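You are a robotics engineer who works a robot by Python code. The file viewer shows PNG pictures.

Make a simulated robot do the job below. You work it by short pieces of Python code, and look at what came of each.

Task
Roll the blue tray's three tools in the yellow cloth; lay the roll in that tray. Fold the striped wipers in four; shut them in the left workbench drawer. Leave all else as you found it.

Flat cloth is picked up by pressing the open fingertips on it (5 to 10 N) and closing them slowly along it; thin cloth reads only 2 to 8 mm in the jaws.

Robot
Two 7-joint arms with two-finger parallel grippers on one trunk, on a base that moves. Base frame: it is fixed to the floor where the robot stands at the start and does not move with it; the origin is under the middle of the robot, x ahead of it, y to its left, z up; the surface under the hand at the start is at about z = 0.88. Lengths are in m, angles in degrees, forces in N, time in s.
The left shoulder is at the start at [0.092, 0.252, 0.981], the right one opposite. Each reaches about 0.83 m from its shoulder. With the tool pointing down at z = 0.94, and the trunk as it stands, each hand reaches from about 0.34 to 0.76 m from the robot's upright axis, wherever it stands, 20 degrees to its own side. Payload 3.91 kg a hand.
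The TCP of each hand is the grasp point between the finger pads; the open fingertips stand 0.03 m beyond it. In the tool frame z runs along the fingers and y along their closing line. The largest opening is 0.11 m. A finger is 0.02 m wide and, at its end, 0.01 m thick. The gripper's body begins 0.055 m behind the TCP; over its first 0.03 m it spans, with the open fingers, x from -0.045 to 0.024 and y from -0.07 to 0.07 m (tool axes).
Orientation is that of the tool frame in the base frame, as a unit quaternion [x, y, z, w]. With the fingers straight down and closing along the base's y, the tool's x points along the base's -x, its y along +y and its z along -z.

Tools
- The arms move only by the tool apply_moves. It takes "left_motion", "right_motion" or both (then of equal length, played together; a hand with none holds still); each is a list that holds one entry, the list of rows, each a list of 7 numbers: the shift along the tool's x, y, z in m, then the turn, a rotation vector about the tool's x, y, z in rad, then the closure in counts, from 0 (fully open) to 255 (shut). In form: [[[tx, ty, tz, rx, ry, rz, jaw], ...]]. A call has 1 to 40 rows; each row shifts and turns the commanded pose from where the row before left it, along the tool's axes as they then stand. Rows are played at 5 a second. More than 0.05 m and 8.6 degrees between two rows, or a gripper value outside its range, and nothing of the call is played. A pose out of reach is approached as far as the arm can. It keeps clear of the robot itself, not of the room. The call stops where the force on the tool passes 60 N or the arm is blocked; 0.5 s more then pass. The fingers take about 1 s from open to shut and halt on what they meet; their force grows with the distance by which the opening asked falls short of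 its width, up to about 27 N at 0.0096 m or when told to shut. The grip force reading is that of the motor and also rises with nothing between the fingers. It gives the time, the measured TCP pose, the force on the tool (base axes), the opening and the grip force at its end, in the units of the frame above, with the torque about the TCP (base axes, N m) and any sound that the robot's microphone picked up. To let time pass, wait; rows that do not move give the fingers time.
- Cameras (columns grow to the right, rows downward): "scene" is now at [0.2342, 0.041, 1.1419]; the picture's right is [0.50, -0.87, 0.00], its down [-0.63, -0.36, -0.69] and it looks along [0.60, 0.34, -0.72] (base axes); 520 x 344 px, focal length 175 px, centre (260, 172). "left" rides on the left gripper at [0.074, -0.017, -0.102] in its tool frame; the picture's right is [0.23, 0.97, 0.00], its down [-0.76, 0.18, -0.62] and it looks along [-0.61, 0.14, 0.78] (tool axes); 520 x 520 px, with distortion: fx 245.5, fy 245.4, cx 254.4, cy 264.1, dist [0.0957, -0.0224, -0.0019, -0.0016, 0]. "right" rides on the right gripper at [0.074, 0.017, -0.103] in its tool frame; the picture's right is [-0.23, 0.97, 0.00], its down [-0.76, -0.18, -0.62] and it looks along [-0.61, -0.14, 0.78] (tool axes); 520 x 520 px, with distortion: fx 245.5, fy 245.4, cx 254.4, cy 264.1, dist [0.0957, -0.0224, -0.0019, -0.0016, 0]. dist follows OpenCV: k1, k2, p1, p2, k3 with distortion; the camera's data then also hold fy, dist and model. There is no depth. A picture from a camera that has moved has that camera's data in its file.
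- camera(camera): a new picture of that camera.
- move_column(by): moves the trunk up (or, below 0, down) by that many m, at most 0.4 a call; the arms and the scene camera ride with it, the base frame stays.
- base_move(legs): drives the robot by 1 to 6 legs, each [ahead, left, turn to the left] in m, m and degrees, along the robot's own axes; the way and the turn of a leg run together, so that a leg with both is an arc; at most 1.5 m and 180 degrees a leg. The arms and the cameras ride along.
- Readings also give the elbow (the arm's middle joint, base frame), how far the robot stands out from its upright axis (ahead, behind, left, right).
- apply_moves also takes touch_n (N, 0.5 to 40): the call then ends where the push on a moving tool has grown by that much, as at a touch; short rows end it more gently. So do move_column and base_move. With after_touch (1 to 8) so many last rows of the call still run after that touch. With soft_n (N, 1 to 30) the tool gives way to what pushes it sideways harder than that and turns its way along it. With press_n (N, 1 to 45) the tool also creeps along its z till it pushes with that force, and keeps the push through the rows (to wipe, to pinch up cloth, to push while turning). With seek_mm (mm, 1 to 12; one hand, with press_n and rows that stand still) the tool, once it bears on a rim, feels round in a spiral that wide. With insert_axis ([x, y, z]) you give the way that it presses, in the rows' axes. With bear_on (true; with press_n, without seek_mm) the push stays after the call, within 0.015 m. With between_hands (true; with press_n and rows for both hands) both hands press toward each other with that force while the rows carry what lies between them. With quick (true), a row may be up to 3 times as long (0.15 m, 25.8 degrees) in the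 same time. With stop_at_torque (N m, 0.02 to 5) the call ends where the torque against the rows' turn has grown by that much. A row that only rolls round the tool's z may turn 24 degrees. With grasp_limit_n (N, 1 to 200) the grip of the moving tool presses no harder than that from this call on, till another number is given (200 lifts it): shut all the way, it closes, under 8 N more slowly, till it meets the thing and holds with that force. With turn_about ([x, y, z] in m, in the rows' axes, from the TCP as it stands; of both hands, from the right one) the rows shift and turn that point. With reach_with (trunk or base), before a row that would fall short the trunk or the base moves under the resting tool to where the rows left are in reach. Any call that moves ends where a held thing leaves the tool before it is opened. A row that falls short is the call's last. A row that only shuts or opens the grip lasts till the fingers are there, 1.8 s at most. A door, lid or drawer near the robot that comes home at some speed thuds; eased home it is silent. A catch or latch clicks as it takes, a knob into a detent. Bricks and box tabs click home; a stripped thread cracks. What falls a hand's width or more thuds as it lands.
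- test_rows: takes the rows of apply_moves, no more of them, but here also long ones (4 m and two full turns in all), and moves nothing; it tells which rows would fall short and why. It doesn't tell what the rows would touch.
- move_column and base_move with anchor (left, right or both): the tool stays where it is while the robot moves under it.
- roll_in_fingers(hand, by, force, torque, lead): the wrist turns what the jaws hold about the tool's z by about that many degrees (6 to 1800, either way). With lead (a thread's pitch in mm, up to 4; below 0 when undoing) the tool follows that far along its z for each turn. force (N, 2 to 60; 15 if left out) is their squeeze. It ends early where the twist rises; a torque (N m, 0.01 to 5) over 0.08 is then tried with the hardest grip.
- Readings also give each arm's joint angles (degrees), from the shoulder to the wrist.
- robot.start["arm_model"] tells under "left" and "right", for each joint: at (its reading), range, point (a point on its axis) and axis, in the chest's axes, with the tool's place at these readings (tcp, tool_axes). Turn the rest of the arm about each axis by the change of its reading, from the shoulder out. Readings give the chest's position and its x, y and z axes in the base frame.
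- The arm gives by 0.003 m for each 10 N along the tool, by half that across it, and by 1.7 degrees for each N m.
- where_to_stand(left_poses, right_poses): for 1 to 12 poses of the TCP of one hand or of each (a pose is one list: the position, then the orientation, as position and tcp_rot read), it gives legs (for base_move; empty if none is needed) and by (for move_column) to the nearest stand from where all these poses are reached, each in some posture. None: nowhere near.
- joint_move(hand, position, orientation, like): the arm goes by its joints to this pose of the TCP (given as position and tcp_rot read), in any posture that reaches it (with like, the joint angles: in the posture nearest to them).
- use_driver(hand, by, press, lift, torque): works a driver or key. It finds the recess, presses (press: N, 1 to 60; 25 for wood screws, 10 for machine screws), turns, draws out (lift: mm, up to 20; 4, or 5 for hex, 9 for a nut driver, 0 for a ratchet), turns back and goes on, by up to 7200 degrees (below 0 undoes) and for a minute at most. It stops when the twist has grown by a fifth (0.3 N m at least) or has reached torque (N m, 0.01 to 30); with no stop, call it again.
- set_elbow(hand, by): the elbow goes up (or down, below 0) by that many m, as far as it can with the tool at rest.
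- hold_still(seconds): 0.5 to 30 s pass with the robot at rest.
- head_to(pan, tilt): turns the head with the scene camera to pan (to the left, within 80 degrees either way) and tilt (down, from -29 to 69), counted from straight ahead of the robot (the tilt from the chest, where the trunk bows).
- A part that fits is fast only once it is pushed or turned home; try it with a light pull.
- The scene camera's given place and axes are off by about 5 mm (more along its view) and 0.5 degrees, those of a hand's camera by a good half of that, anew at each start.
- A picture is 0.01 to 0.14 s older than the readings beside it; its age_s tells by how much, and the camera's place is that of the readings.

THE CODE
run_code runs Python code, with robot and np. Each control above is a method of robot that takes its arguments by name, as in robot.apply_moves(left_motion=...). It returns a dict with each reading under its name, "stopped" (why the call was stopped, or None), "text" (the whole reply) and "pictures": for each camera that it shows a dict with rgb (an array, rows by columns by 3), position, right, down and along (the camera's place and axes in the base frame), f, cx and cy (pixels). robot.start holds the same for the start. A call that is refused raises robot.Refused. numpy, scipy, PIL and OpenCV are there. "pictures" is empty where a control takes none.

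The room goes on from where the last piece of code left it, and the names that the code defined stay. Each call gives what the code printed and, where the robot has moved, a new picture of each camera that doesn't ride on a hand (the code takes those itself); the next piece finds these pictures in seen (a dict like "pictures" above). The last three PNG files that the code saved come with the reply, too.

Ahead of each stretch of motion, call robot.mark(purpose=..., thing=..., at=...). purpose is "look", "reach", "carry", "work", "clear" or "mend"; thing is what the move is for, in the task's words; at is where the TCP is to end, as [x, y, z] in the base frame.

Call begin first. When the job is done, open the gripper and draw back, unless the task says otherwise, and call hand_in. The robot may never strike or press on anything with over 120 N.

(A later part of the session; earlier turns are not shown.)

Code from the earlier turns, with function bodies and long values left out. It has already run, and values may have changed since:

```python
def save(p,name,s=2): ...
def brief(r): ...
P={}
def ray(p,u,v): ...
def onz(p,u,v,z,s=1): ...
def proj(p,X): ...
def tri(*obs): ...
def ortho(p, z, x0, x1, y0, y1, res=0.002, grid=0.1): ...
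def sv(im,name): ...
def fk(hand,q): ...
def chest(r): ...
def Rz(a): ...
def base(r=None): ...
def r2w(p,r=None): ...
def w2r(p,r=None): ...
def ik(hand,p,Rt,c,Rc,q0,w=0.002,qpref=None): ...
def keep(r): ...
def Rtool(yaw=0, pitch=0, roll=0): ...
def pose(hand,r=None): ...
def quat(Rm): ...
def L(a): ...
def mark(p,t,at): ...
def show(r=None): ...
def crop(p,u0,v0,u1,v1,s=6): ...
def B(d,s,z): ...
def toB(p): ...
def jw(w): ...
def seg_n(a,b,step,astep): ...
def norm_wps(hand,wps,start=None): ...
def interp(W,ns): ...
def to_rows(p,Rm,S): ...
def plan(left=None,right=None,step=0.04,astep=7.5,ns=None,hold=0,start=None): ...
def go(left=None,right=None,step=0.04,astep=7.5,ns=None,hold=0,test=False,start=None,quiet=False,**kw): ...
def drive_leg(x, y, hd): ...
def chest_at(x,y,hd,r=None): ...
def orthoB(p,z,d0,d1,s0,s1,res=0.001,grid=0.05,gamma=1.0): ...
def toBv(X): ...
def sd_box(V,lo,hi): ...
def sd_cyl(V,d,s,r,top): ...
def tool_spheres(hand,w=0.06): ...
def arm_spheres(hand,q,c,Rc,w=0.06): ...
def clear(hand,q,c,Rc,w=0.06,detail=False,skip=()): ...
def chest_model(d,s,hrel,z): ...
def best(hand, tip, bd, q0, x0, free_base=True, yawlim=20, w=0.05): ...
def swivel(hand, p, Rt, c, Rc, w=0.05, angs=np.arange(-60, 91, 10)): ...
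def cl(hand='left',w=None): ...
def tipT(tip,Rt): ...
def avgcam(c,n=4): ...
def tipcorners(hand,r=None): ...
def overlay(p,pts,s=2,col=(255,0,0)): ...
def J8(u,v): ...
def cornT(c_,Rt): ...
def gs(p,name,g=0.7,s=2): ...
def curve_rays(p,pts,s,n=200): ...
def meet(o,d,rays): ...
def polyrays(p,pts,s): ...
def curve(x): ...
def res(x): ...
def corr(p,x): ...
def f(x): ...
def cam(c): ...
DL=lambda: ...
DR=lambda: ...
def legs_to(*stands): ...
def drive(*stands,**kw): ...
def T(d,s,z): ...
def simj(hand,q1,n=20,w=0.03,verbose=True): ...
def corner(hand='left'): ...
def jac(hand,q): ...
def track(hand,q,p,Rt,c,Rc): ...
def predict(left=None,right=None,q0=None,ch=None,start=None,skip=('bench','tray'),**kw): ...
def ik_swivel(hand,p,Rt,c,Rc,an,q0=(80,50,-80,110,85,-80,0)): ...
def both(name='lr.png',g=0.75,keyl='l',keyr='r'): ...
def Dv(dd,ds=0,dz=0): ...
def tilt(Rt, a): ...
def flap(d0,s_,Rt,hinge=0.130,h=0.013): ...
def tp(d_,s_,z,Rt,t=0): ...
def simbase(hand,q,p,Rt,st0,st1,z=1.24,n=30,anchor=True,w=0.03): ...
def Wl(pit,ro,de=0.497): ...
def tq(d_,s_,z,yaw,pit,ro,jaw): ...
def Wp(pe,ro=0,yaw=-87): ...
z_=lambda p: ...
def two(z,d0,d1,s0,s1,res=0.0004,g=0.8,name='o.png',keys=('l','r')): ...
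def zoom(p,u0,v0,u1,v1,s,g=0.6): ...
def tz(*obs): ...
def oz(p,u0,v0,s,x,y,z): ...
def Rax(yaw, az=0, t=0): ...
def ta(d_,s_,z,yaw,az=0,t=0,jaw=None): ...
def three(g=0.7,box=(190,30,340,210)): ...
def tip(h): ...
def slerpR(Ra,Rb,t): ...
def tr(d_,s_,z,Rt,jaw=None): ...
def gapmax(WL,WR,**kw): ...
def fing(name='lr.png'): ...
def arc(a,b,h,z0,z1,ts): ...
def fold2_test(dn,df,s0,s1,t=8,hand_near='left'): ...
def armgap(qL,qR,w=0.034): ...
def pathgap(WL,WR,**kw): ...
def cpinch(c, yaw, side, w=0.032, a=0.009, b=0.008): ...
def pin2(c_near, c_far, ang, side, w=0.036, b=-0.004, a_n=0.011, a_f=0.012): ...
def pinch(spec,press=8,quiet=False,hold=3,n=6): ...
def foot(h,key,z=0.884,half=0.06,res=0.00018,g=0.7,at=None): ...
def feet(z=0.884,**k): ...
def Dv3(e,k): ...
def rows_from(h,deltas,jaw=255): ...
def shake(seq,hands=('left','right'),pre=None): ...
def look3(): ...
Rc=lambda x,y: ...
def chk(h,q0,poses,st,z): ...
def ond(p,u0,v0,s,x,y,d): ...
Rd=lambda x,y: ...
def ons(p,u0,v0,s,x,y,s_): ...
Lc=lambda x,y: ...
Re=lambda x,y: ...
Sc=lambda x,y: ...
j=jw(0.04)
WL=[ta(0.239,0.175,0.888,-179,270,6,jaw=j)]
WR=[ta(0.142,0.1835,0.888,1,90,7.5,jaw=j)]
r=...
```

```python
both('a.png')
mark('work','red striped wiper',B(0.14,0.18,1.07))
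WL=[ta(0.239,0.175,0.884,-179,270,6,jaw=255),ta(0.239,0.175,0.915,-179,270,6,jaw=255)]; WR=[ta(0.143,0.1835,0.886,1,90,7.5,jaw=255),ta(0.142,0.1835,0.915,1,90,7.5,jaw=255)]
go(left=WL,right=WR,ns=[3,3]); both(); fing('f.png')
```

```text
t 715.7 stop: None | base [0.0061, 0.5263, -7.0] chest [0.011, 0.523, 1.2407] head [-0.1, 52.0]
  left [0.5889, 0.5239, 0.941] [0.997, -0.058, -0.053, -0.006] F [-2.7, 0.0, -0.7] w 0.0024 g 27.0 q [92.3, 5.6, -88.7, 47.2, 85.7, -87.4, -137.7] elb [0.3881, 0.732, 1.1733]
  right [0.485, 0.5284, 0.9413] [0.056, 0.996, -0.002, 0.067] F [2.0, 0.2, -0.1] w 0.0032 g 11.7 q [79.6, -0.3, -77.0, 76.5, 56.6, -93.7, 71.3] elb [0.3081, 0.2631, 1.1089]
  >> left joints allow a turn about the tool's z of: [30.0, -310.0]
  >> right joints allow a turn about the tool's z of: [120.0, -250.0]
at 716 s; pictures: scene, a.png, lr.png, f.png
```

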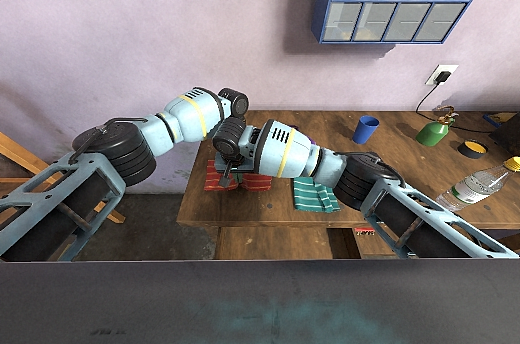

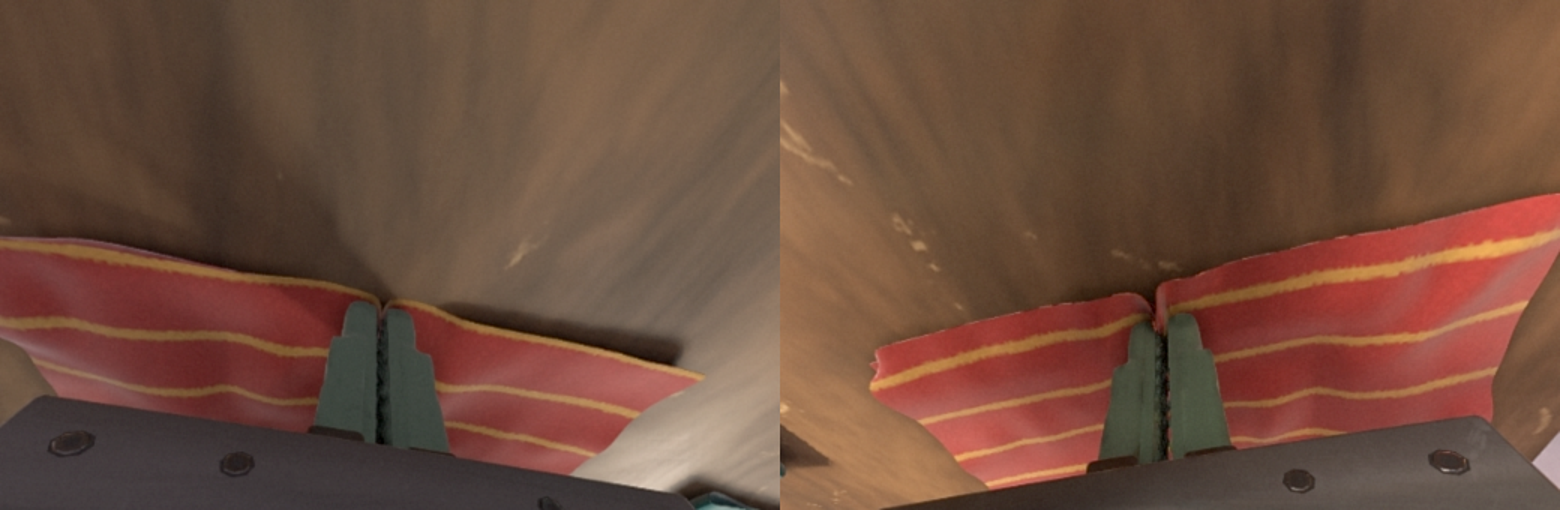

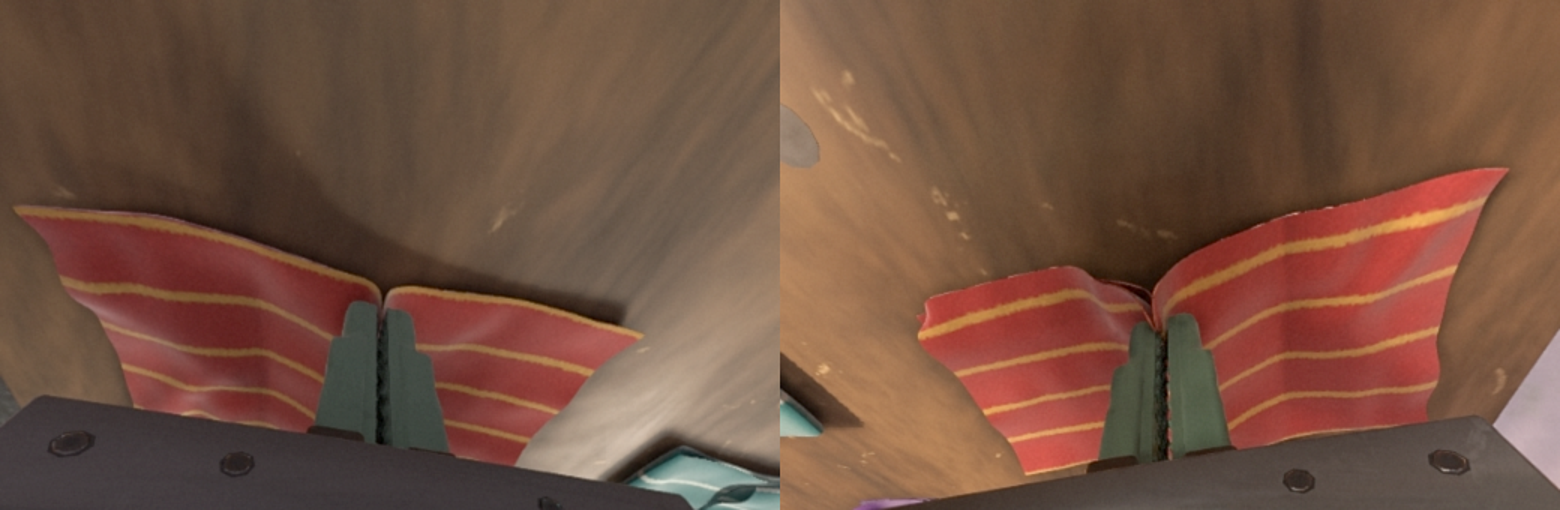

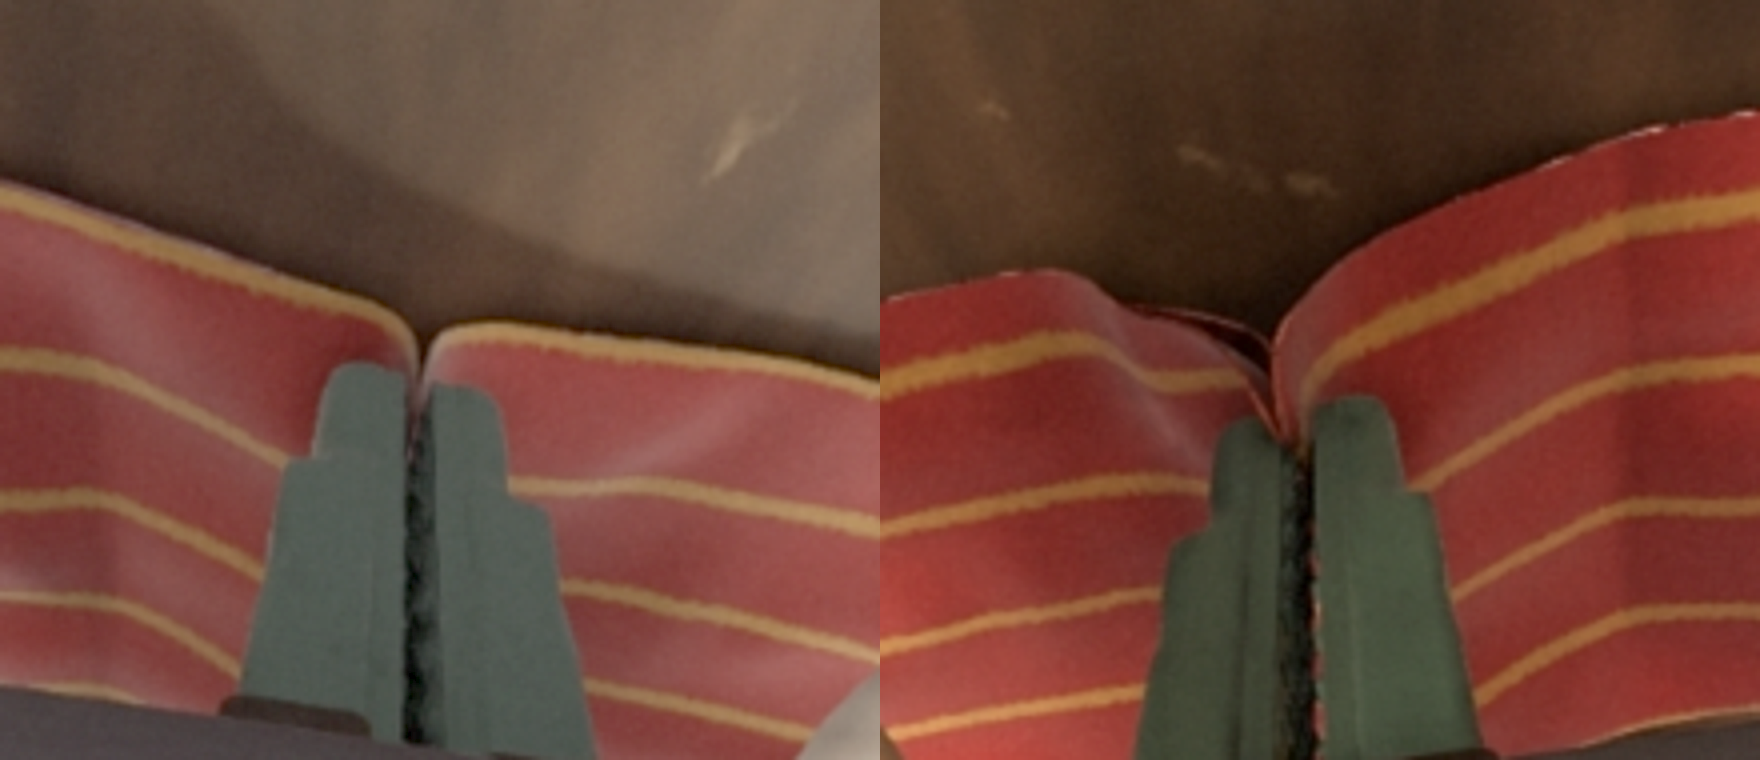

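```python
WL=[ta(0.228,0.175,0.97,-179,270,6,jaw=255),ta(0.205,0.175,1.04,-179,270,6,jaw=255)]; WR=[ta(0.133,0.1835,0.97,1,90,7.5,jaw=255),ta(0.110,0.1835,1.04,1,90,7.5,jaw=255)]
r=go(left=WL,right=WR,step=0.02,test=True)
if 'every row' in r['text']:
    go(left=WL,right=WR,step=0.02,hold=3)
    P['l']=avgcam('left'); P['r']=avgcam('right'); P['s']=avgcam('scene')
    sv(np.hstack([zoom(P['l'],195,110,315,240,7,0.55),zoom(P['r'],195,110,315,240,7,0.6)]),'lr.png'); sv(zoom(P['s'],190,130,290,215,11,0.7),'s.png')
```

```text
7 rows: every row is in reach
t 717.9 stop: None | base [0.0062, 0.5263, -7.0] chest [0.011, 0.523, 1.2409] head [-0.1, 52.0]
  left [0.5557, 0.5294, 1.0695] [0.997, -0.057, -0.052, 0.0] F [-0.4, 0.0, -0.5] w 0.0024 g 27.5 q [102.6, 13.6, -84.8, 66.5, 92.4, -97.7, -126.1] elb [0.396, 0.7779, 1.236]
  right [0.4539, 0.534, 1.0682] [0.058, 0.996, -0.006, 0.063] F [-0.1, 0.3, 0.0] w 0.0032 g 11.3 q [95.2, 1.0, -77.0, 86.4, 73.6, -101.5, 81.5] elb [0.33, 0.2521, 1.1969]
  >> left joints allow a turn about the tool's z of: [40.0, -300.0]
  >> right joints allow a turn about the tool's z of: [90.0, -200.0]
at 719 s; pictures: scene, lr.png, s.png
```

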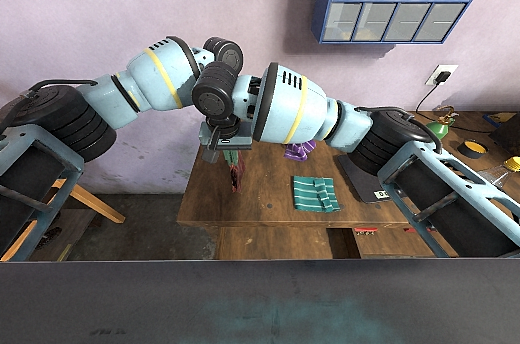

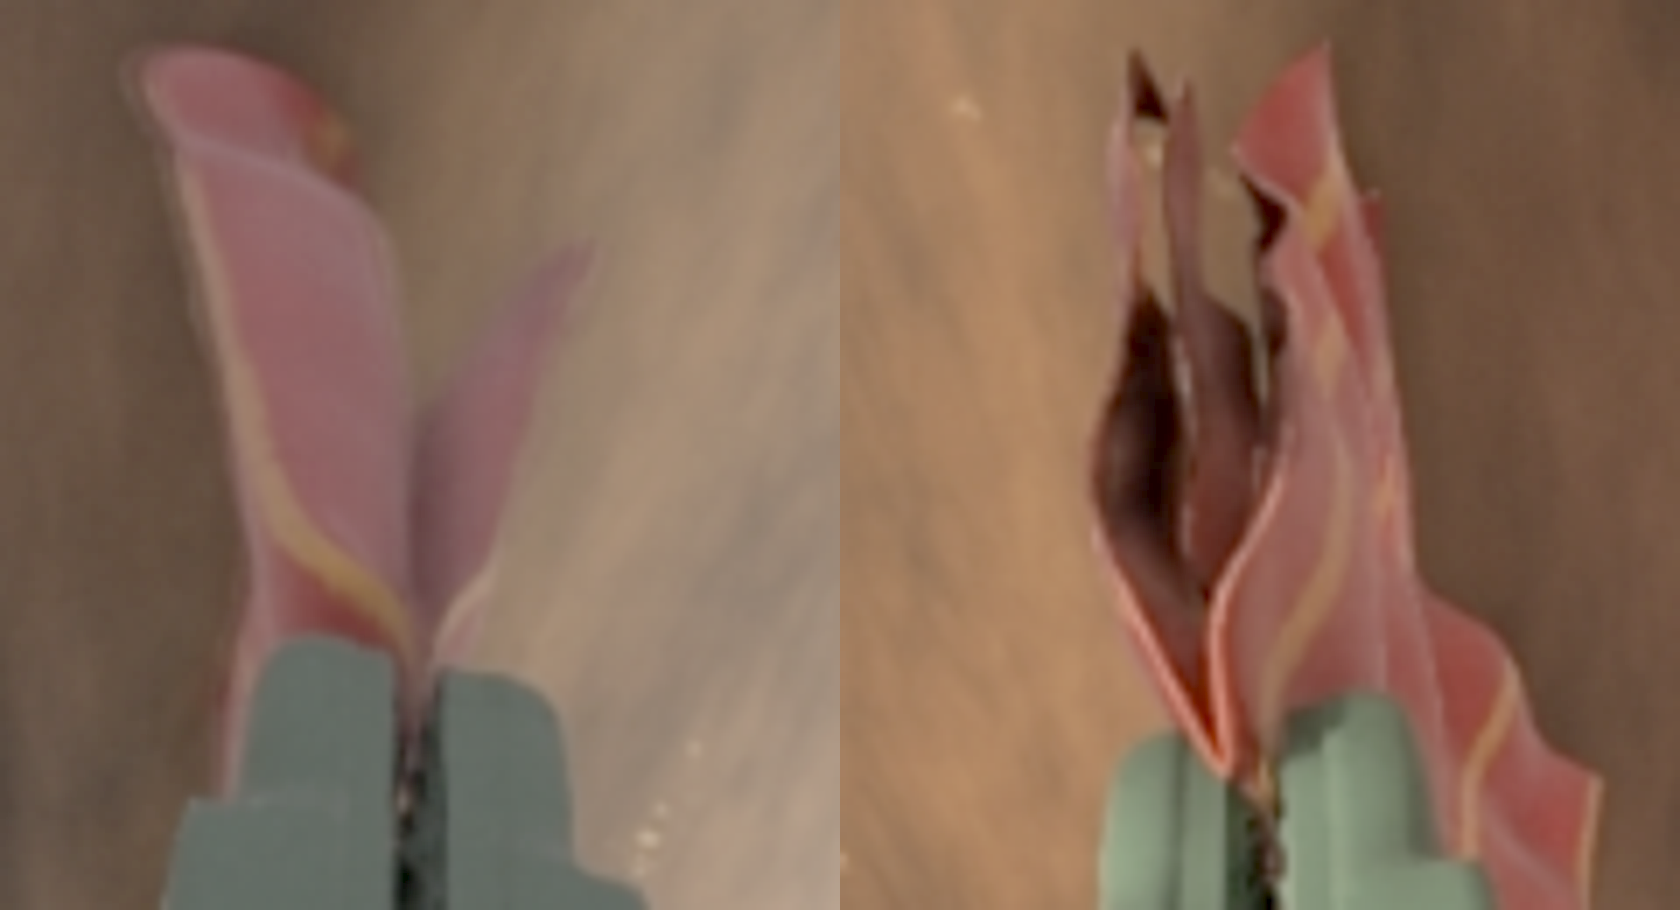

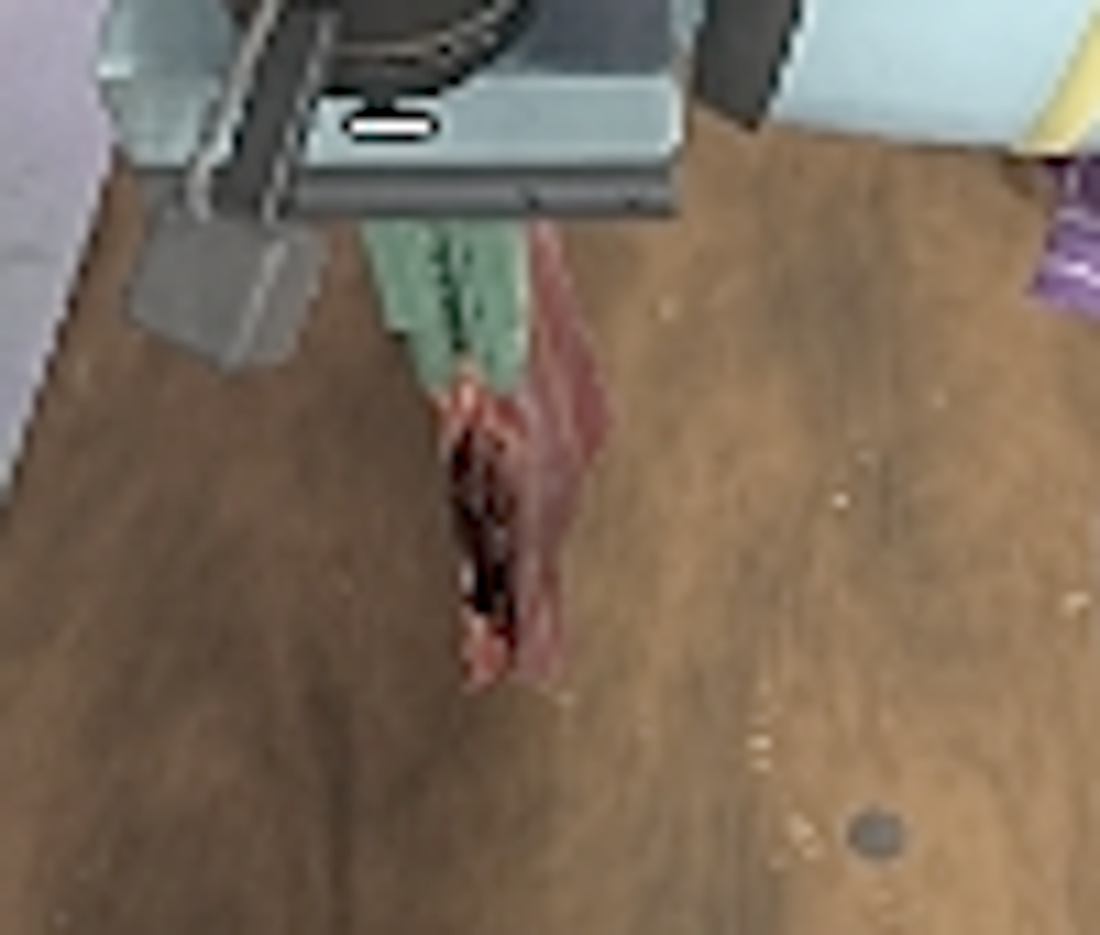

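```python
def pair(c,z,phi,L_=0.094,lean=(6.5,7),jaw=255,off=0.0085,tilt=0):
    # phi 0: left hand far; 90: side by side; 180: left hand near.  c in the left arm's frame
    u=np.array([np.cos(np.radians(phi)),-np.sin(np.radians(phi))]); a=np.array(c)+L_/2*u; b=np.array(c)-L_/2*u+[0,off]
    return ta(*a,z,-180+phi,270+phi,lean[0],jaw=jaw),ta(*b,z,phi,90+phi,lean[1],jaw=jaw)
def pp(lst): 
    W=[pair(*x[:3],**(x[3] if len(x)>3 else {})) for x in lst]; return [w[0] for w in W],[w[1] for w in W]
mark('carry','red striped wiper',B(-0.09,0.25,0.755))
drive((-0.56,0.225,0))
tl,tr_=toB(tip('left')),toB(tip('right')); print(tl,tr_)
c0=(tl[:2]+tr_[:2]-[0,0.0085])/2; print(c0)
WL,WR=pp([((c0[0]-0.03,c0[1]+0.005),1.035,20),((c0[0]-0.07,0.175),1.02,45),((-0.18,0.188),0.98,70),((-0.222,0.195),0.92,90),((-0.228,0.195),0.865,90)])
WL2,WR2=pp([((-0.195,0.195),0.83,90),((-0.15,0.195),0.793,90),((-0.10,0.195),0.75,90),((-0.085,0.195),0.727,90)])
predict(WL+WL2,WR+WR2); print(pathgap(WL+WL2,WR+WR2)); r=go(left=WL+WL2,right=WR+WR2,test=True)
```

```text
t 720.9 stop: None | base [-0.2132, 0.578, -7.5] chest [-0.2099, 0.5756, 1.2411] head [-0.1, 52.0]
  left [0.3351, 0.5797, 1.0696] [0.997, -0.059, -0.051, 0.0] F [-0.7, 0.2, -0.4] w 0.0024 g 26.8 q [102.6, 13.6, -84.8, 66.5, 92.4, -97.7, -126.1] elb [0.1769, 0.8289, 1.236]
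  right [0.2334, 0.585, 1.069] [0.059, 0.996, -0.007, 0.063] F [-0.4, 0.3, 0.1] w 0.0032 g 11.2 q [95.2, 1.0, -76.9, 86.4, 73.6, -101.5, 81.4] elb [0.109, 0.304, 1.197]
  base [-0.5607  0.2256  0.    ] -0.0
[-0.0203  0.153   1.0398] [-0.115   0.1609  1.0392]
[-0.0676  0.1527]
  pred left q [ 74.  18. -97.  70.  72. -61. -33.] elb [-0.255 -0.099  1.076] clear (0.472, {}) err 0.0 limit (18, 6) minj6 61
  pred right q [ 72.  10. -93.  64.  69. -64. -32.] elb [-0.253  0.508  1.063] clear (0.315, {}) err 0.0 limit (14, 6) minj6 64
(0.013, 0)
23 rows: every row is in reach
at 721 s; pictures: scene
```

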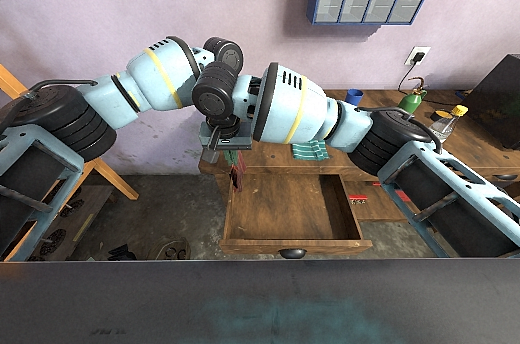

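```python
s_=seen['scene']; print('panel',toB(onz(s_,260,245.5,0.827)),toB(onz(s_,260,240,0.827)))
go(left=WL,right=WR,step=0.03,hold=2)
P['l']=cam('left'); P['r']=cam('right'); P['s']=avgcam('scene')
sv(np.hstack([zoom(P['l'],135,80,375,260,4,0.55),zoom(P['r'],135,80,375,260,4,0.6)]),'lr.png'); sv(zoom(P['s'],190,170,340,270,9,0.6),'s.png')
```

```text
panel [-0.2803  0.2275  0.827 ] [-0.2634  0.2275  0.827 ]
t 724.8 stop: None | base [-0.2134, 0.578, -7.5] chest [-0.2094, 0.5757, 1.241] head [-0.1, 52.0]
  left [0.1266, 0.6149, 0.8943] [0.748, 0.661, -0.044, 0.039] F [-0.9, -3.6, -0.4] w 0.0024 g 26.8 q [81.2, 33.0, -94.9, 119.5, 65.7, -78.2, -1.3] elb [0.133, 0.9431, 1.1228]
  right [0.1129, 0.5072, 0.8945] [-0.661, 0.748, 0.042, 0.047] F [0.5, 3.8, 0.0] w 0.0031 g 11.3 q [78.4, 23.5, -91.7, 113.9, 64.5, -81.6, 0.7] elb [0.049, 0.182, 1.1019]
  >> left joints allow a turn about the tool's z of: [180.0, -200.0]
  >> right joints allow a turn about the tool's z of: [200.0, -180.0]
at 726 s; pictures: scene, lr.png, s.png
```

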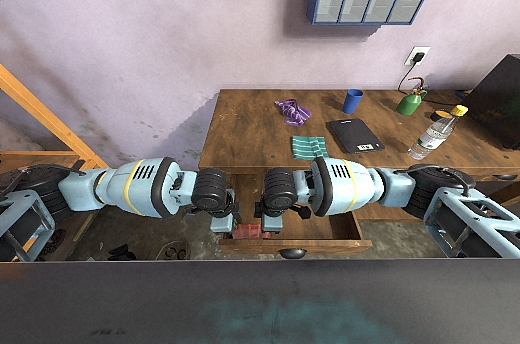

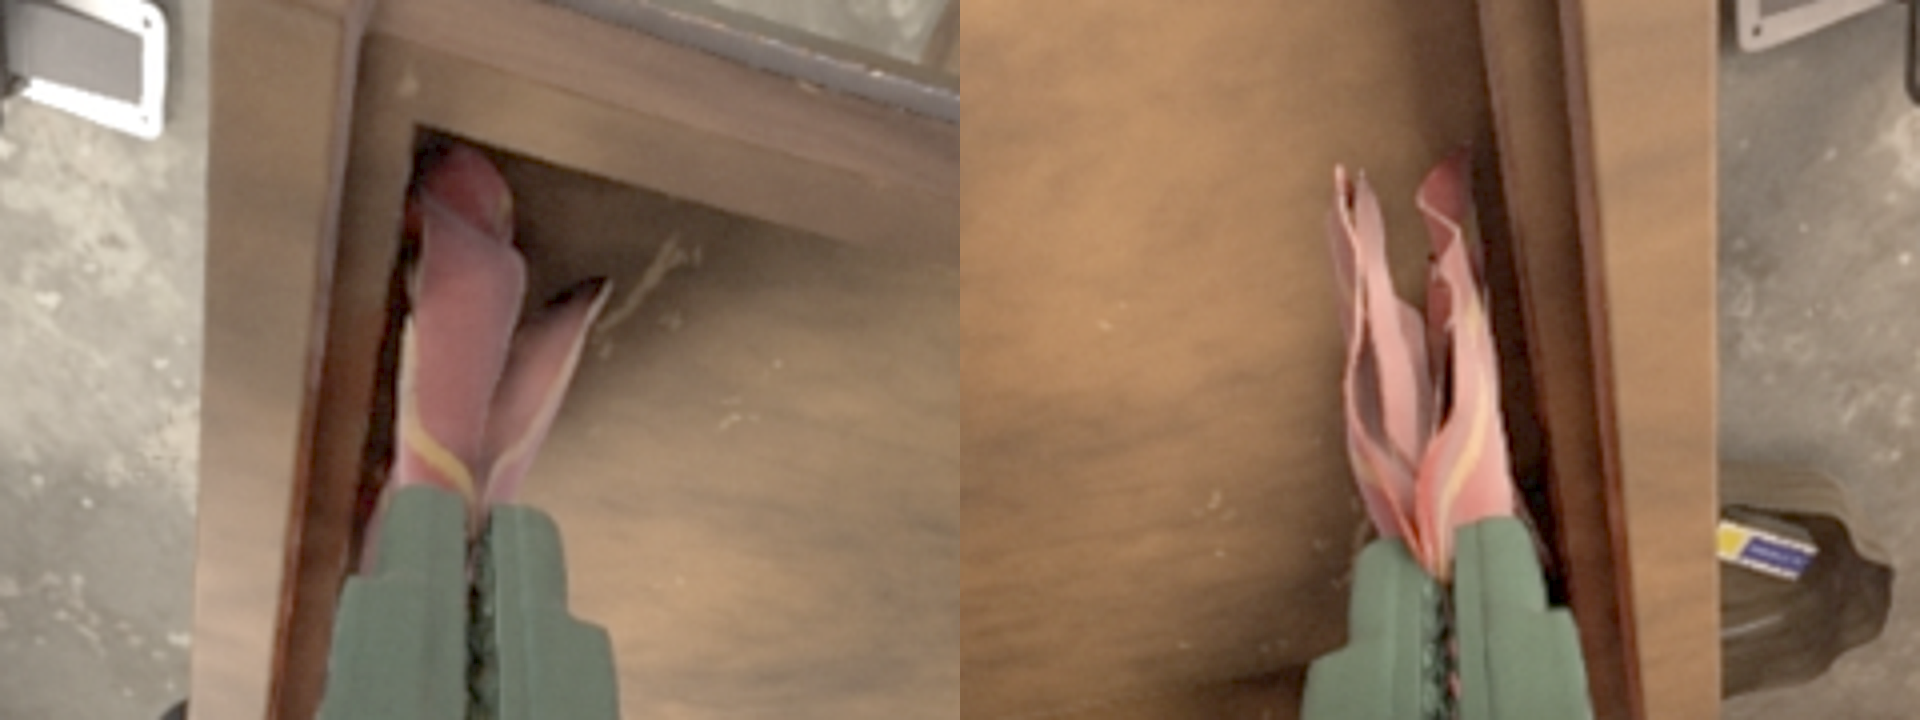

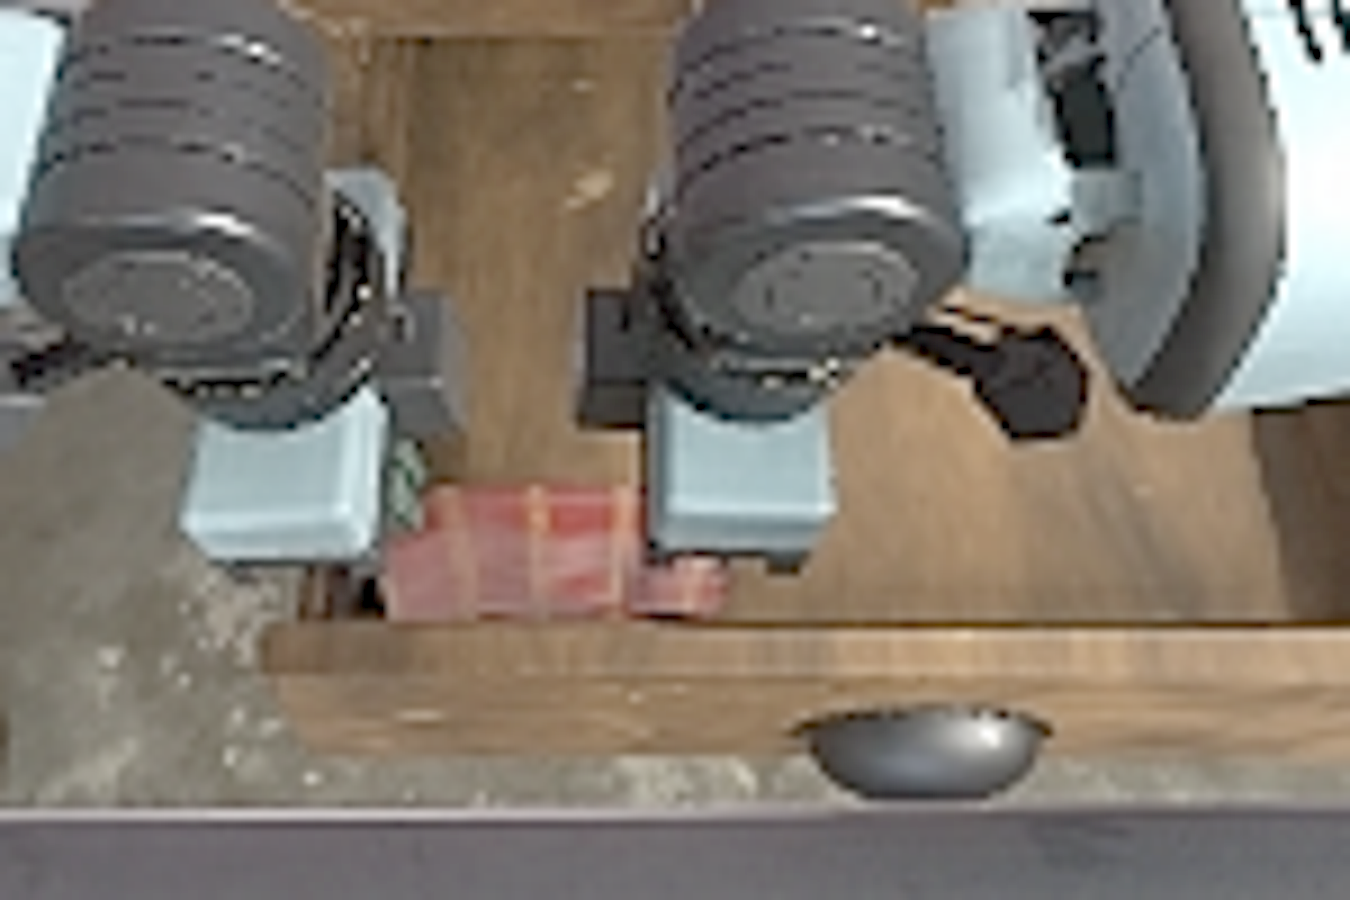

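```python
Lc=lambda x,y:(P['l'],135,80,4,x,y); Rc=lambda x,y:(P['r'],135,80,4,x-960,y)
print('floor corner',oz(*Lc(415,125),0.717),'wall',oz(*Lc(850,243),0.717),'scratch',oz(*Lc(650,278),0.717))
for z in (0.73,0.74,0.75): print(z,'lead L',oz(*Lc(610,280),z),'trail L',oz(*Lc(450,143),z),'lead R',oz(*Rc(1340,165),z),'trail R',oz(*Rc(1468,147),z))
print(toB(tip('left')),toB(tip('right')))
print(tool_spheres('left',0.0).round(3))
```

```text
floor corner [-0.2485  0.1346  0.717 ] wall [-0.1366  0.1346  0.717 ] scratch [-0.1826  0.1534  0.717 ]
0.73 lead L [-0.195   0.1518  0.73  ] trail L [-0.2399  0.1327  0.73  ] lead R [-0.2115  0.2727  0.73  ] trail R [-0.241   0.2695  0.73  ]
0.74 lead L [-0.1969  0.1483  0.74  ] trail L [-0.24  0.13  0.74] lead R [-0.2127  0.2754  0.74  ] trail R [-0.241   0.2723  0.74  ]
0.75 lead L [-0.1987  0.1449  0.75  ] trail L [-0.2402  0.1273  0.75  ] lead R [-0.2139  0.278   0.75  ] trail R [-0.2411  0.2751  0.75  ]
[-0.2285  0.1485  0.8645] [-0.2282  0.2497  0.8647]
[[-0.035 -0.06  -0.065  0.012]
 [-0.035 -0.06  -0.095  0.012]
 [-0.035  0.    -0.065  0.012]
 [-0.035  0.    -0.095  0.012]
 [-0.035  0.06  -0.065  0.012]
 [-0.035  0.06  -0.095  0.012]
 [ 0.014 -0.06  -0.065  0.012]
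 [ 0.014 -0.06  -0.095  0.012]
 [ 0.014  0.    -0.065  0.012]
 [ 0.014  0.    -0.095  0.012]
 [ 0.014  0.06  -0.065  0.012]
 [ 0.014  0.06  -0.095  0.012]
 [ 0.     0.    -0.13   0.046]
 [ 0.     0.    -0.19   0.054]
 [ 0.084 -0.019 -0.115  0.03 ]
 [ 0.    -0.008 -0.04   0.012]
 [ 0.    -0.008 -0.015  0.012]
 [ 0.     0.008 -0.04   0.012]
 [ 0.     0.008 -0.015  0.012]]
at 726 s; pictures: none, as the robot has not moved
```

```python
k={'L_':0.090,'lean':(5,6)}; s0=0.201
WL,WR=pp([((-0.224,s0),0.842,90,k),((-0.185,s0),0.831,90,k),((-0.14,s0),0.79,90,k),((-0.097,s0),0.747,90,k),((-0.084,s0),0.729,90,k)])
r=go(left=WL,right=WR,step=0.016,test=True)
if 'every row' in r['text']:
    go(left=WL,right=WR,step=0.016)
    both(); P['s']=avgcam('scene'); sv(zoom(P['s'],190,160,340,260,9,0.6),'s.png')
```

```text
15 rows: every row is in reach
t 730.0 stop: None | base [-0.2134, 0.5781, -7.5] chest [-0.2092, 0.5757, 1.2411] head [-0.1, 52.0]
  left [0.2688, 0.5885, 0.7591] [0.754, 0.655, -0.032, 0.029] F [-0.4, -1.2, 0.2] w 0.0024 g 26.7 q [73.8, 16.4, -95.2, 69.4, 69.7, -64.0, -32.9] elb [0.133, 0.8509, 1.0729]
  right [0.2549, 0.4826, 0.7597] [-0.657, 0.752, 0.037, 0.039] F [0.3, 1.7, 1.5] w 0.0032 g 11.5 q [72.0, 10.7, -92.0, 64.8, 67.9, -65.6, -31.9] elb [0.0551, 0.2548, 1.063]
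  >> left joints allow a turn about the tool's z of: [140.0, -240.0]
  >> right joints allow a turn about the tool's z of: [230.0, -140.0]
at 730 s; pictures: scene, lr.png, s.png
```

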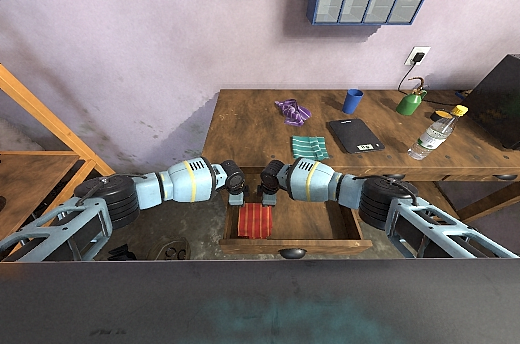

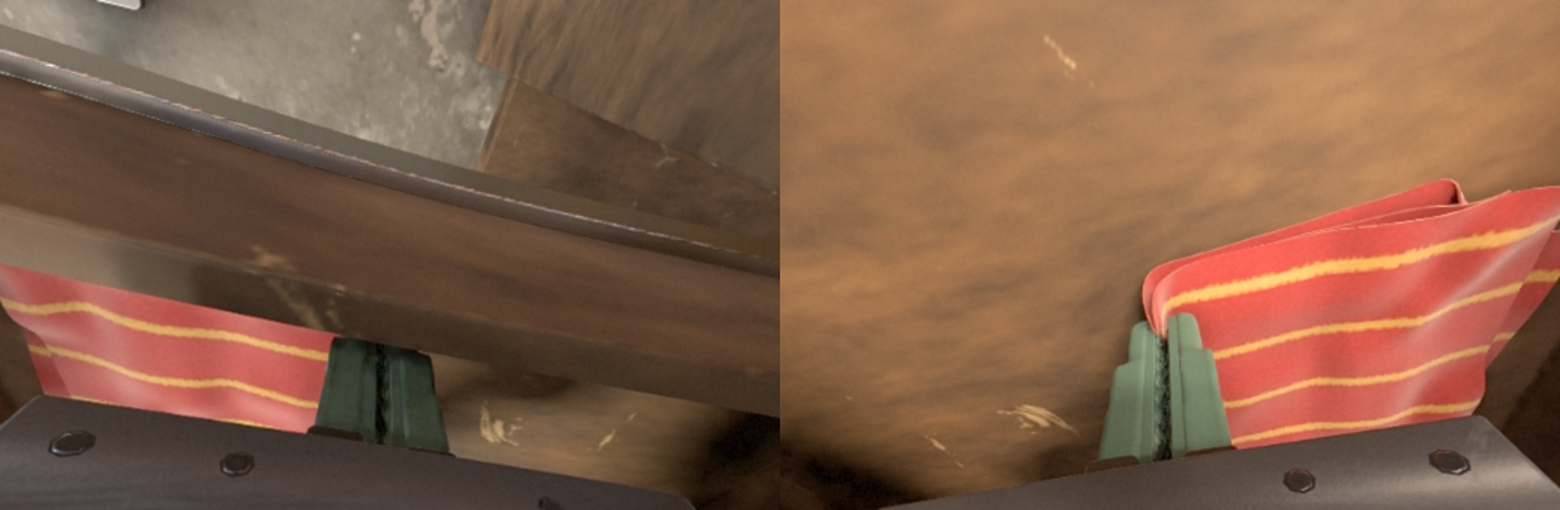

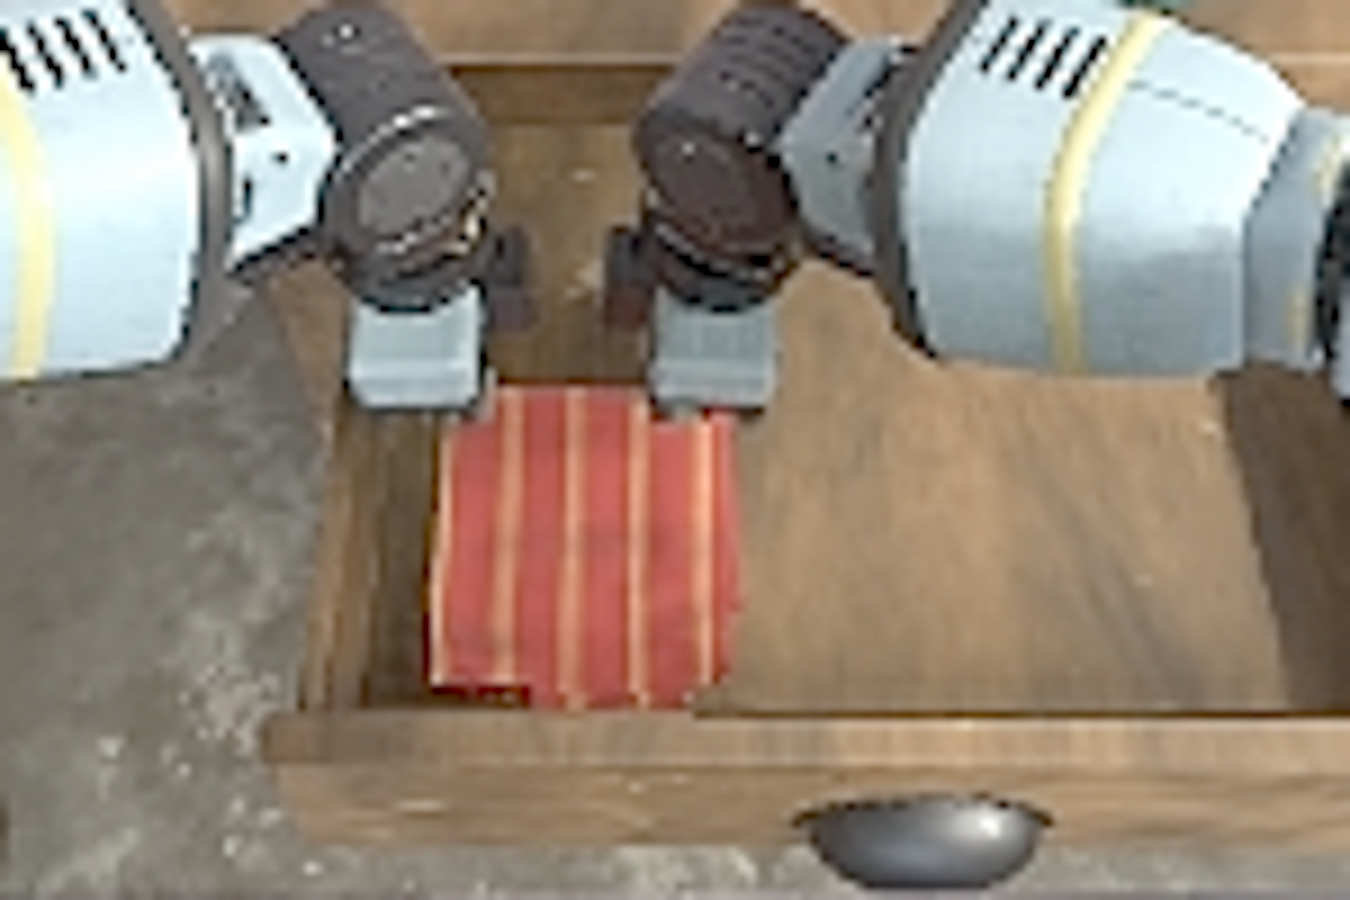

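```python
P['r']=avgcam('right'); P['l']=avgcam('left'); sv(zoom(P['r'],230,90,520,310,6,0.7),'r.png'); sv(orthoB(P['r'],0.722,-0.27,-0.04,0.12,0.33,res=0.00025,grid=0.02,gamma=0.7),'o.png'); sv(zoom(P['l'],0,150,280,300,5,0.6),'l.png')
```

```text
at 730 s; pictures: r.png, o.png, l.png
```

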